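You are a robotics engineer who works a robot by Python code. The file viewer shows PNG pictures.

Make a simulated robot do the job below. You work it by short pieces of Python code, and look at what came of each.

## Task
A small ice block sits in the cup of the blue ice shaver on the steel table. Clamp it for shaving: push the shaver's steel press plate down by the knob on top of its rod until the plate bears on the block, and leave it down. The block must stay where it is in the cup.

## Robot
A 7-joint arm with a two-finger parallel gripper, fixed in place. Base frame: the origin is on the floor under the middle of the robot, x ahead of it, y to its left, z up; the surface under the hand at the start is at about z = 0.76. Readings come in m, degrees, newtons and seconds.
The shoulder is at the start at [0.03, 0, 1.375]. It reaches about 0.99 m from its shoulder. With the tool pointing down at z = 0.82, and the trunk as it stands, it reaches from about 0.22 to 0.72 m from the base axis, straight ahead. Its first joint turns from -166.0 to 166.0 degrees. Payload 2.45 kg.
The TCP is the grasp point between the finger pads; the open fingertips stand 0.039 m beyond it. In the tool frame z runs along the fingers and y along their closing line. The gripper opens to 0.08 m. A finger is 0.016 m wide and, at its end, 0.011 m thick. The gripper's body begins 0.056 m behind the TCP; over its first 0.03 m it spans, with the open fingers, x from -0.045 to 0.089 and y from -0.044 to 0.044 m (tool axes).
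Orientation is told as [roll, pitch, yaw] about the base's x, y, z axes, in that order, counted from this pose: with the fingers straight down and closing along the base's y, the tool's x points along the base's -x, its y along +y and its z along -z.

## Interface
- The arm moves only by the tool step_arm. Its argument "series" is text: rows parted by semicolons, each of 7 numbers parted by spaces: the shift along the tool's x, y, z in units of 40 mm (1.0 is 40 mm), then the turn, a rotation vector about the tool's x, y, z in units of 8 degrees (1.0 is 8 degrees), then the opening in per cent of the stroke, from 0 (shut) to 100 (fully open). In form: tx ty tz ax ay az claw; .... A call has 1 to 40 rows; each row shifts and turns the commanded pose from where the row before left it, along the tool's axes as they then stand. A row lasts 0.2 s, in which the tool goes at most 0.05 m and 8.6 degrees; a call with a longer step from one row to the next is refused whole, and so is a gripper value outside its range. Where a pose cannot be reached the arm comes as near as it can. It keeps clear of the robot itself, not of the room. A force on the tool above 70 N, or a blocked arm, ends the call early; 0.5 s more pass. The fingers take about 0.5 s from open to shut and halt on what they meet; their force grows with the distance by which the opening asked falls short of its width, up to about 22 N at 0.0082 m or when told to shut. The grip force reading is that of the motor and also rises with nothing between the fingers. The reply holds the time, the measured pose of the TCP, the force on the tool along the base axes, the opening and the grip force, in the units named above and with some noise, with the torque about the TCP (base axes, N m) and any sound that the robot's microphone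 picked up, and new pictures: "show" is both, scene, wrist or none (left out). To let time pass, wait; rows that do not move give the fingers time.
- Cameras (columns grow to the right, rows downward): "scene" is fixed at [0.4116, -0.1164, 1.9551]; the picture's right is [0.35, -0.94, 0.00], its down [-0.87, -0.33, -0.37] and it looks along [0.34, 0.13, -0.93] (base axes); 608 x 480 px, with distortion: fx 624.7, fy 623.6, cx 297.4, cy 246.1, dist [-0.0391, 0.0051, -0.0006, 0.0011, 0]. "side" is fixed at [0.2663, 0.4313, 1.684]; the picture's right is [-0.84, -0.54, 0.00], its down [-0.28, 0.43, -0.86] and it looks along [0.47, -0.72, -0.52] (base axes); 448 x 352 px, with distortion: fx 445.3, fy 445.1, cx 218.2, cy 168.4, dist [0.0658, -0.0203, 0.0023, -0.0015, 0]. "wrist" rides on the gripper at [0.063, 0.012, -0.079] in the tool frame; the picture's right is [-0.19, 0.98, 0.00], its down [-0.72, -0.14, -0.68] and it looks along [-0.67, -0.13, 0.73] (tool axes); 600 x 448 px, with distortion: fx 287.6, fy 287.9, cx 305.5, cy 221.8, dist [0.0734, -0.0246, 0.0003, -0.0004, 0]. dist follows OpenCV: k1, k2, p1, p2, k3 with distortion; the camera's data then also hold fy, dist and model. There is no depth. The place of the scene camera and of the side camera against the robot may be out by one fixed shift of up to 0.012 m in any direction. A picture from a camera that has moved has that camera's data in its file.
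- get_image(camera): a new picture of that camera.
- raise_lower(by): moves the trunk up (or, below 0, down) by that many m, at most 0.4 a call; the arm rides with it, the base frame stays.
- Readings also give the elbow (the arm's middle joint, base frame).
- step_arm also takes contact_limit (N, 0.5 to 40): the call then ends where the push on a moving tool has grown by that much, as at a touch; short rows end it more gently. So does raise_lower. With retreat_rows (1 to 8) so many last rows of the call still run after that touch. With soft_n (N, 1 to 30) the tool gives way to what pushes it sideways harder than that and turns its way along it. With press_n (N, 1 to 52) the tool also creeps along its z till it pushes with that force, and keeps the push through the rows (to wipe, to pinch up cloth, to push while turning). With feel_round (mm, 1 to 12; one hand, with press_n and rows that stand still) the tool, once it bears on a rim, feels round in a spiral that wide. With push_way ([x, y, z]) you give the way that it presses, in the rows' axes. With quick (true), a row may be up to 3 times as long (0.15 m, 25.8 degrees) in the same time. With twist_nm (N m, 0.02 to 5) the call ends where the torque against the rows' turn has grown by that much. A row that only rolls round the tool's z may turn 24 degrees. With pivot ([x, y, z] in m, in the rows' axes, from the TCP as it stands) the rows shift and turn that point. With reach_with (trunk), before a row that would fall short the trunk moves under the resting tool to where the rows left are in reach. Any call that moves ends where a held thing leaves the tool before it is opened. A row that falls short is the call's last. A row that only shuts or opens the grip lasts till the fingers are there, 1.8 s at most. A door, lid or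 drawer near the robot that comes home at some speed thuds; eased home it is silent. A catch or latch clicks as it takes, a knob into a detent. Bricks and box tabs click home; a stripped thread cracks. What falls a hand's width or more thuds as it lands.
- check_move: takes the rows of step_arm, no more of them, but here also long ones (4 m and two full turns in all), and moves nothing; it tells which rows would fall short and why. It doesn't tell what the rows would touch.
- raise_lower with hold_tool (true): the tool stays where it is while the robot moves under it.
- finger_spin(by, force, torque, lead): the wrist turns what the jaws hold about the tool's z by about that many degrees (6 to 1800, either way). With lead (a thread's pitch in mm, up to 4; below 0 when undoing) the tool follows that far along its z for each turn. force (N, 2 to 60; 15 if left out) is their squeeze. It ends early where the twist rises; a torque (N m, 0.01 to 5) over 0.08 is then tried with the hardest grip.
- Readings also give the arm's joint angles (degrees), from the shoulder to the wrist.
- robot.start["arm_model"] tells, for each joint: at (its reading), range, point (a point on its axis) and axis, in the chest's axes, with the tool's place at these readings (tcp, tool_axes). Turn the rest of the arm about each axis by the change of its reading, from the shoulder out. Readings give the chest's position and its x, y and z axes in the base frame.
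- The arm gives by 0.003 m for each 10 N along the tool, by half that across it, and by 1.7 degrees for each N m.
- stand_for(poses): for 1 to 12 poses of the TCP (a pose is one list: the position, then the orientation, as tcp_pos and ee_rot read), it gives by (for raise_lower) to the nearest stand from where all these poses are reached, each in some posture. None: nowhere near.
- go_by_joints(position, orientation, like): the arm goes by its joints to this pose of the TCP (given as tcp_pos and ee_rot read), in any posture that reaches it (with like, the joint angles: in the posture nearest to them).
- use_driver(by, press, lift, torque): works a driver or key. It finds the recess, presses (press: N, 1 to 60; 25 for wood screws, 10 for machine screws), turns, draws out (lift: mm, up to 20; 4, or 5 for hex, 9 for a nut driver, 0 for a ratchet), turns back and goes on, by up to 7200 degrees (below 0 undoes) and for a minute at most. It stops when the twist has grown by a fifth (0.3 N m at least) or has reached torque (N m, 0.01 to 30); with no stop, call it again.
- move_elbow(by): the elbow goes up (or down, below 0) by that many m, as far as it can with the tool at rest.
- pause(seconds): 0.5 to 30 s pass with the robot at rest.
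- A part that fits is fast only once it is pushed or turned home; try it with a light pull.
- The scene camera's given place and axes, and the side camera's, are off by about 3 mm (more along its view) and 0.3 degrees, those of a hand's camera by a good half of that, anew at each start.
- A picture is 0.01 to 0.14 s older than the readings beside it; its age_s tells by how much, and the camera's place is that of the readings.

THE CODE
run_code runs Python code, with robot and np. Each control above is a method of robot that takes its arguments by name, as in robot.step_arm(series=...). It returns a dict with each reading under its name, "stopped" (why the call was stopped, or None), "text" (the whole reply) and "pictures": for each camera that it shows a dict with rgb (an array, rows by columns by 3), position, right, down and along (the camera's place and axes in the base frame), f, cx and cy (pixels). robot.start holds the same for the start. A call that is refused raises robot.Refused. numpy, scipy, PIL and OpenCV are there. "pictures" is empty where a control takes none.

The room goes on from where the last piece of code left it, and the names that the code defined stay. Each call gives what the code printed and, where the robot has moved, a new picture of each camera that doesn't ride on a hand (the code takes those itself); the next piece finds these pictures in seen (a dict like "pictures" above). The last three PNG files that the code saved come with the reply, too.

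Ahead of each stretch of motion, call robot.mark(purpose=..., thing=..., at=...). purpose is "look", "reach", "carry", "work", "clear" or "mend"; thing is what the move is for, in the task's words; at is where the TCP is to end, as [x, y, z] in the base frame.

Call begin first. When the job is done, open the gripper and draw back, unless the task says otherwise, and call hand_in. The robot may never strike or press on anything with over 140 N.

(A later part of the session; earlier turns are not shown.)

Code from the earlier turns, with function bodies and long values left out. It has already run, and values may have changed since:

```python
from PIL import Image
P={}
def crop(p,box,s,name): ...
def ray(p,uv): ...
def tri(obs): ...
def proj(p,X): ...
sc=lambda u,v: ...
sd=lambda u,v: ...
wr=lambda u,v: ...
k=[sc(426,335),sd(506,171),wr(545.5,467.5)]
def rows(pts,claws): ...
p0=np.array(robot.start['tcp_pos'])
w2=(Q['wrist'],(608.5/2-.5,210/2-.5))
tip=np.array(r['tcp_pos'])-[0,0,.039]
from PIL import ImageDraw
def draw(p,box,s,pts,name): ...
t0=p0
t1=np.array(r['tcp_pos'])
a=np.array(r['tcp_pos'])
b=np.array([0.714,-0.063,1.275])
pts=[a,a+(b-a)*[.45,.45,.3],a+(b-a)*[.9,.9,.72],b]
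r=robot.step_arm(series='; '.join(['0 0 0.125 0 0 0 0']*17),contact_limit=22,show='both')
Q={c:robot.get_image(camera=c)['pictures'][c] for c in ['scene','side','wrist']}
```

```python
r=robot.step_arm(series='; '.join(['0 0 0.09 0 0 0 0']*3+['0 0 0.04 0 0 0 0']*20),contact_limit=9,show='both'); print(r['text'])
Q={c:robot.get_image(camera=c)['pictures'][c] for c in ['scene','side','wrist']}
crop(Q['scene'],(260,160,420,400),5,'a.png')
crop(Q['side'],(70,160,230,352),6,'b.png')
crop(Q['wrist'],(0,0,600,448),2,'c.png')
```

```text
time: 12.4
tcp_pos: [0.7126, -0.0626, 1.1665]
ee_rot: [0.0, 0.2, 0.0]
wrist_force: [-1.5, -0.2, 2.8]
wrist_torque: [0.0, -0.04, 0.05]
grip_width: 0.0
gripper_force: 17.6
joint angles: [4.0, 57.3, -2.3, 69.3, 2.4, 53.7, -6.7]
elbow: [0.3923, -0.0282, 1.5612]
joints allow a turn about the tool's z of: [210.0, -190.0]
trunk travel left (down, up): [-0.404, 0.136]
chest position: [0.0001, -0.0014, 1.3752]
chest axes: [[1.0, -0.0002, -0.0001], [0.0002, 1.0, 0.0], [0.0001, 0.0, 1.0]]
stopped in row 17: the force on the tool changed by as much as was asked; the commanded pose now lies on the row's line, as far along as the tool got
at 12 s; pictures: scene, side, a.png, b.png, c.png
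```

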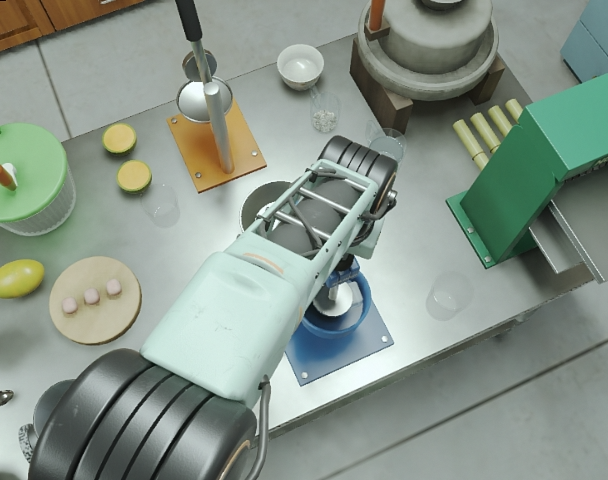

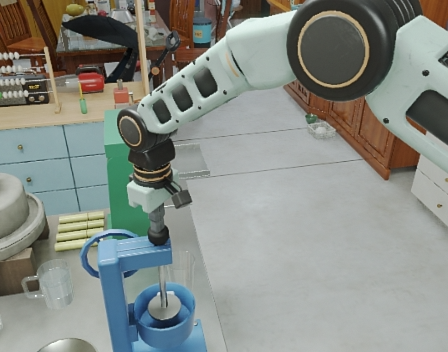

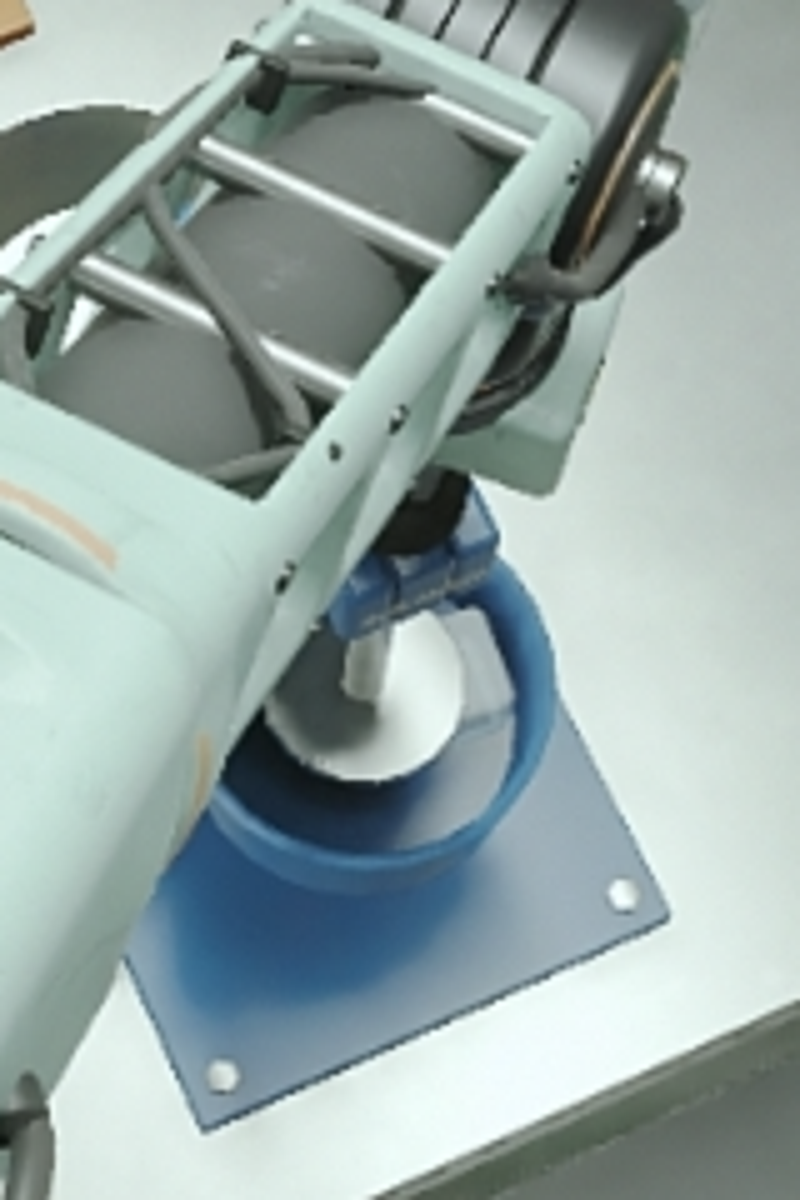

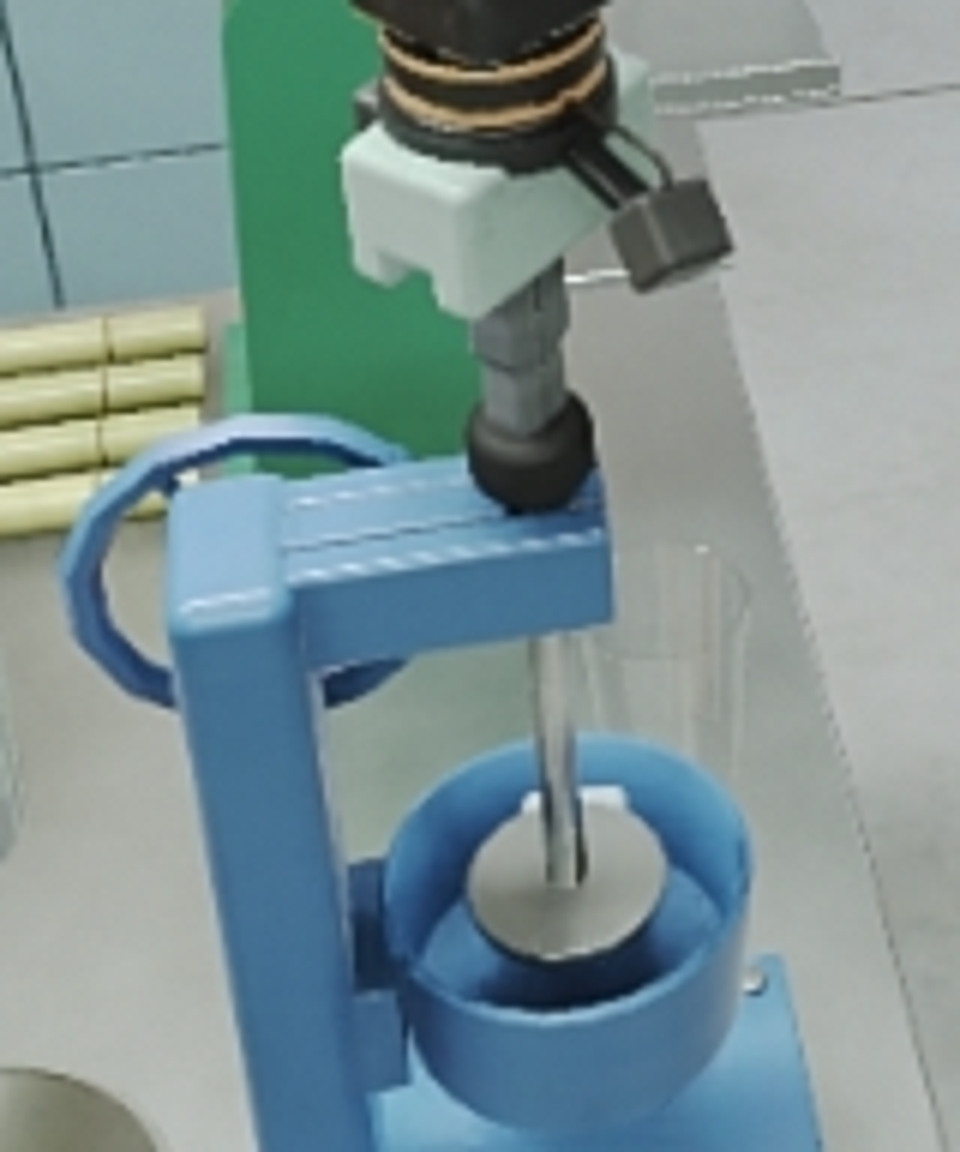

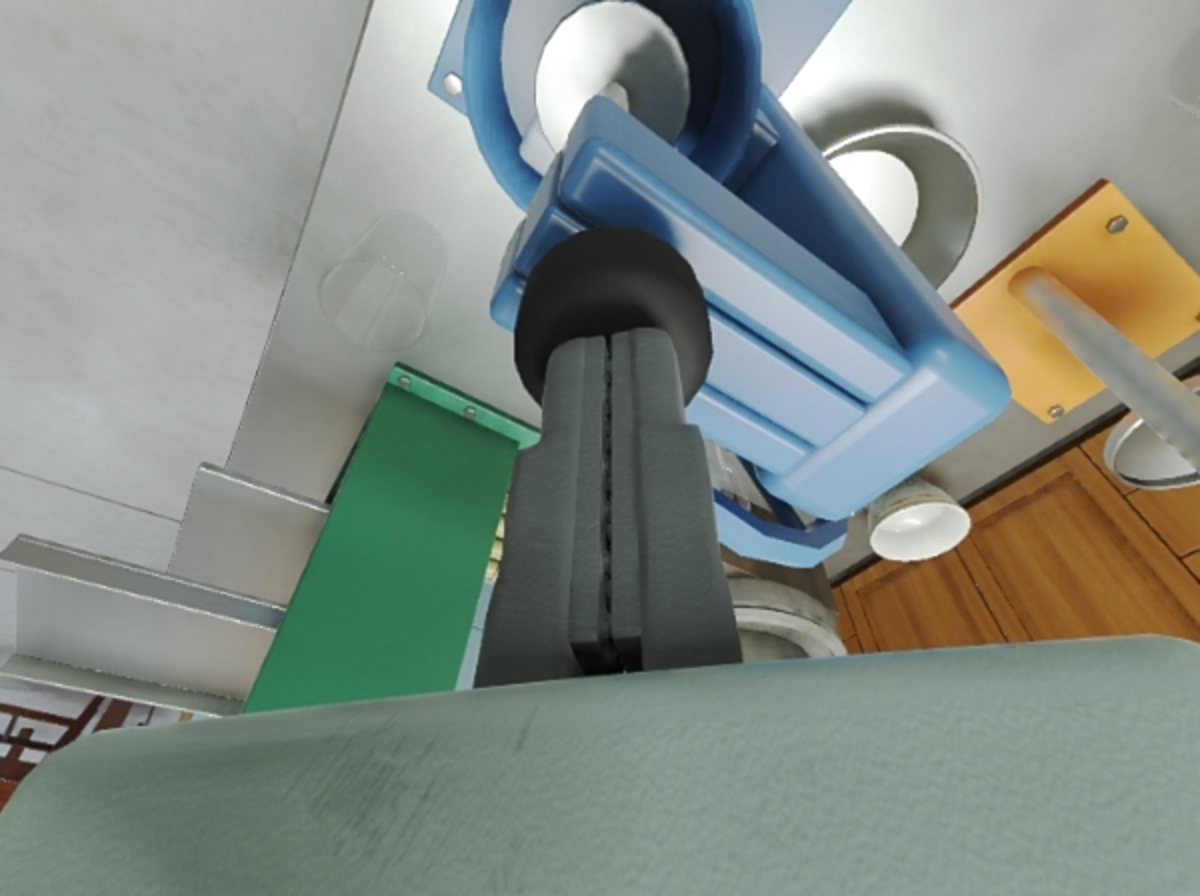

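```python
print('plate',tri([sc(364,686),sd(567,876)]),'block far top corner',tri([sc(478,608),sd(525,792)]))
a=np.array(r['tcp_pos'])
d=np.array([[0,0,0],[0,0,.012],[0,0,.037],[-.004,0,.068],[-.016,0,.10],[-.036,0,.128],[-.058,0,.148],[-.07,0,.156]])
pts=list(a+d)
robot.mark(purpose="clear",thing="knob of the press plate",at=pts[-1].round(4).tolist())
r=robot.step_arm(series=rows(pts,[0,0,0,30,60,100,100]),show='both'); print(r['text'])
F={c:robot.get_image(camera=c)['pictures'][c] for c in ['scene','side','wrist']}
def strip(c,box,s,name):
    ims=[np.array(Image.fromarray(S[c]['rgb']).crop(box).resize(((box[2]-box[0])*s,(box[3]-box[1])*s),Image.BICUBIC)) for S in (P,Q,F)]
    Image.fromarray(np.hstack(ims)).save(name)
strip('scene',(295,240,375,345),6,'a.png')
strip('side',(125,215,205,350),6,'b.png')
crop(F['wrist'],(200,0,420,260),4,'c.png')
```

```text
plate (array([ 0.7194, -0.0628,  0.9488]), [0.0028, 0.0028]) block far top corner (array([ 0.7613, -0.0896,  0.9421]), [0.0029, 0.0029])
time: 14.2
tcp_pos: [0.6437, -0.0637, 1.3213]
ee_rot: [0.0, -0.1, 0.1]
wrist_force: [1.0, -0.2, 0.9]
wrist_torque: [0.0, -0.02, 0.02]
grip_width: 0.0801
gripper_force: 0.1
joint angles: [4.2, 36.2, -2.7, 83.9, 1.8, 59.8, -7.3]
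elbow: [0.3004, -0.0211, 1.6801]
joints allow a turn about the tool's z of: [210.0, -200.0]
trunk travel left (down, up): [-0.404, 0.136]
chest position: [0.0003, -0.0015, 1.3752]
chest axes: [[1.0, -0.0001, -0.0003], [0.0001, 1.0, 0.0], [0.0003, 0.0, 1.0]]
at 14 s; pictures: scene, side, a.png, b.png, c.png
```

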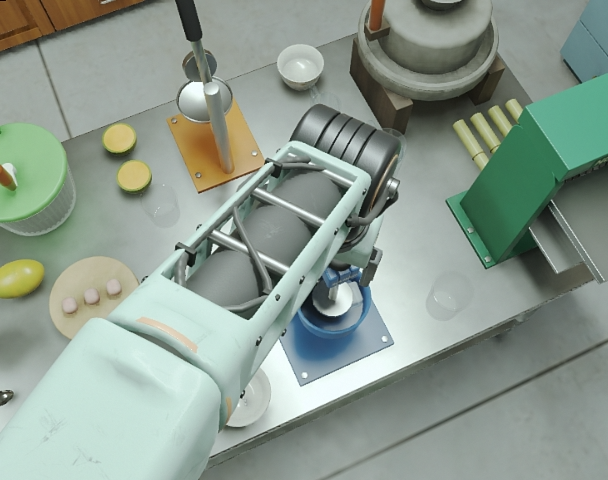

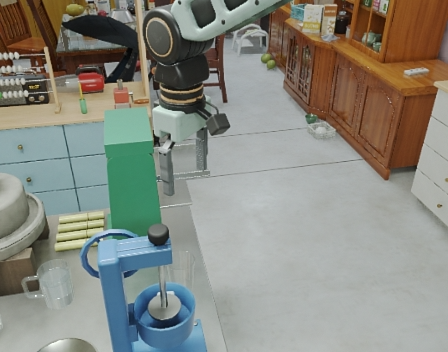

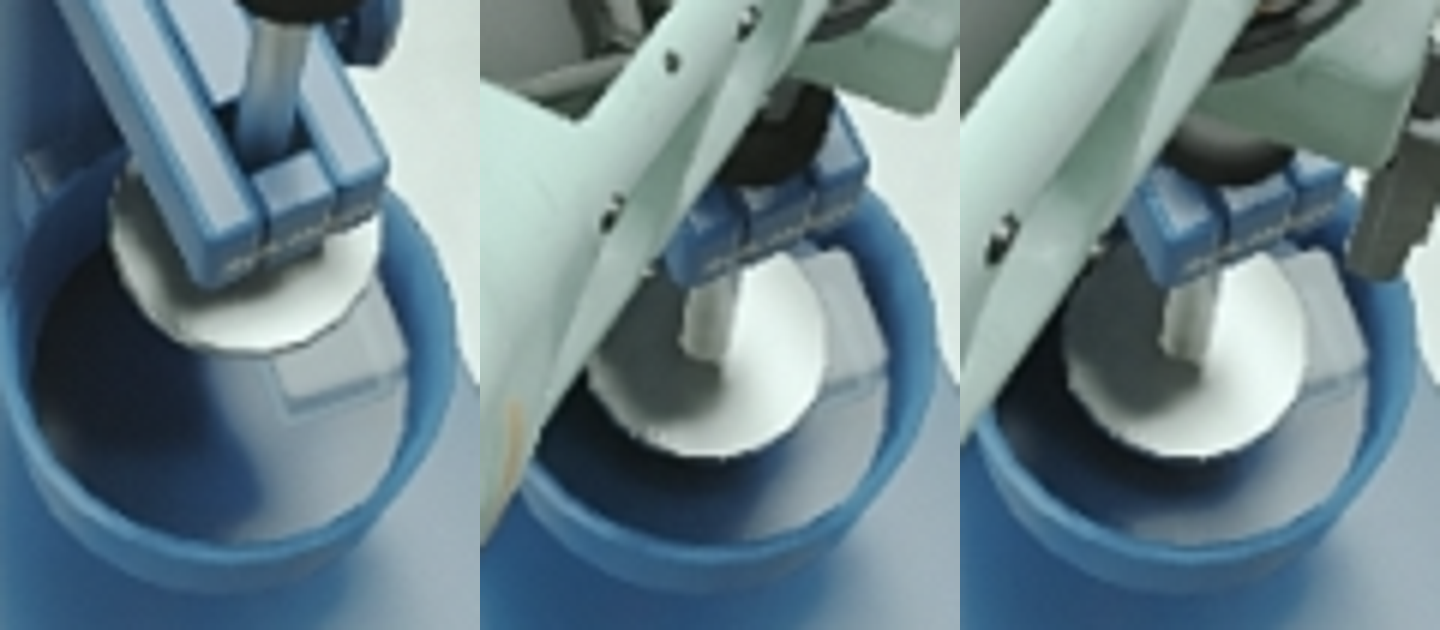

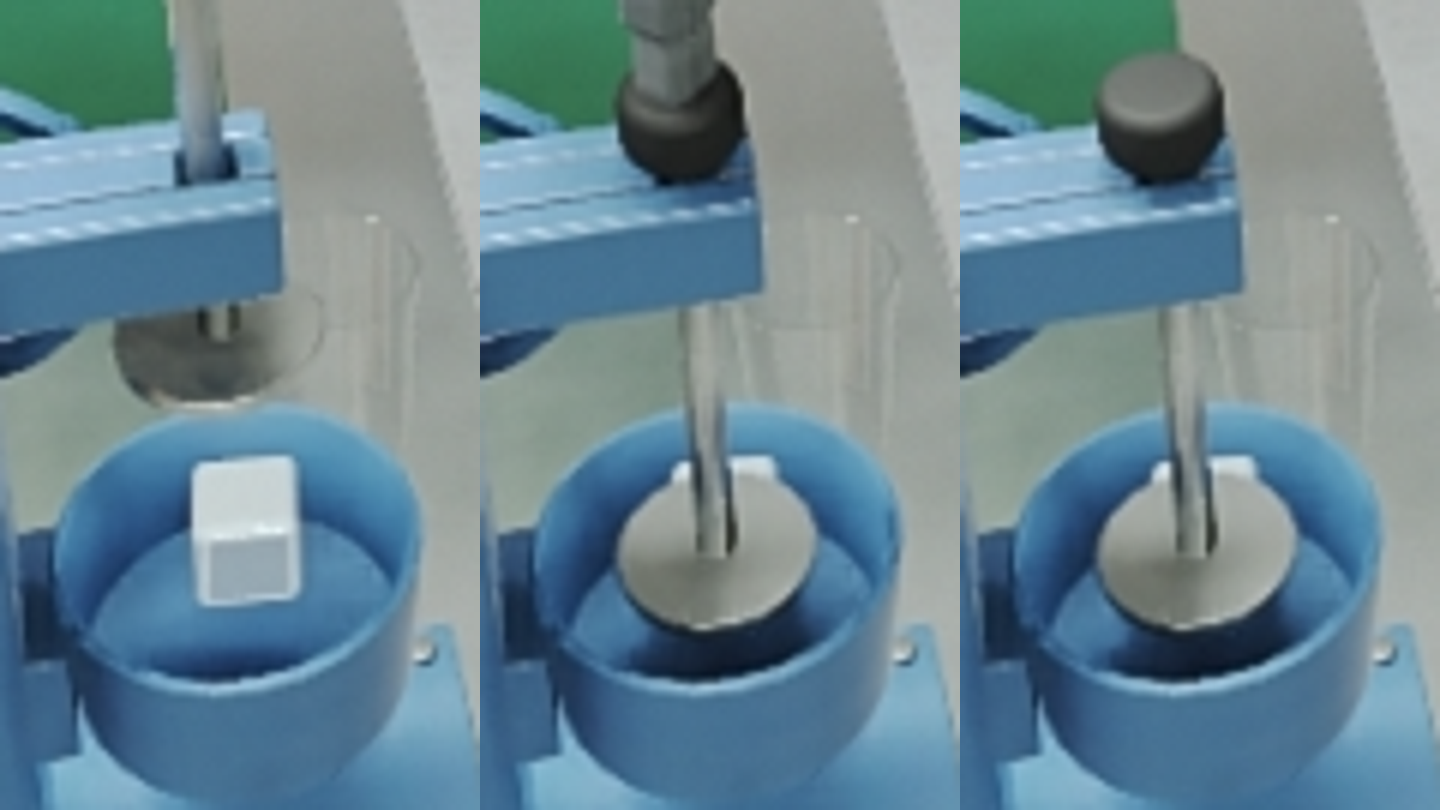

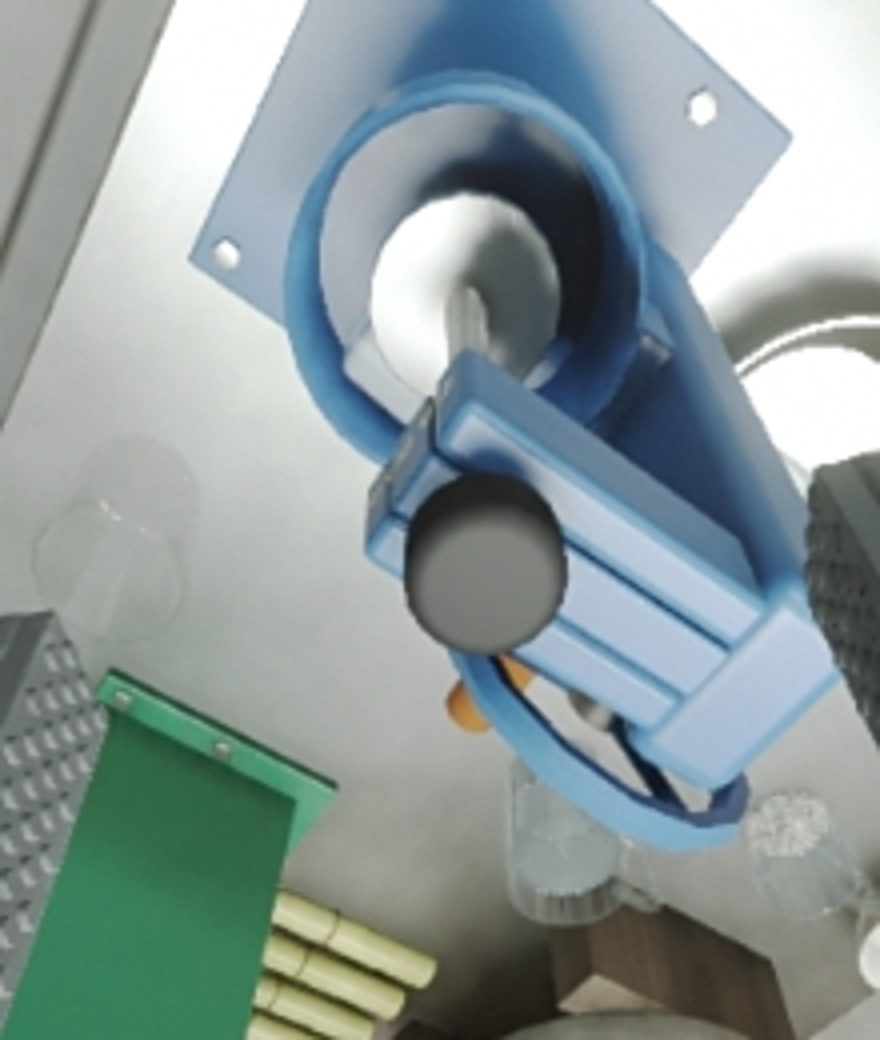

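Request:
hand_in()

```text
Handed in.
```

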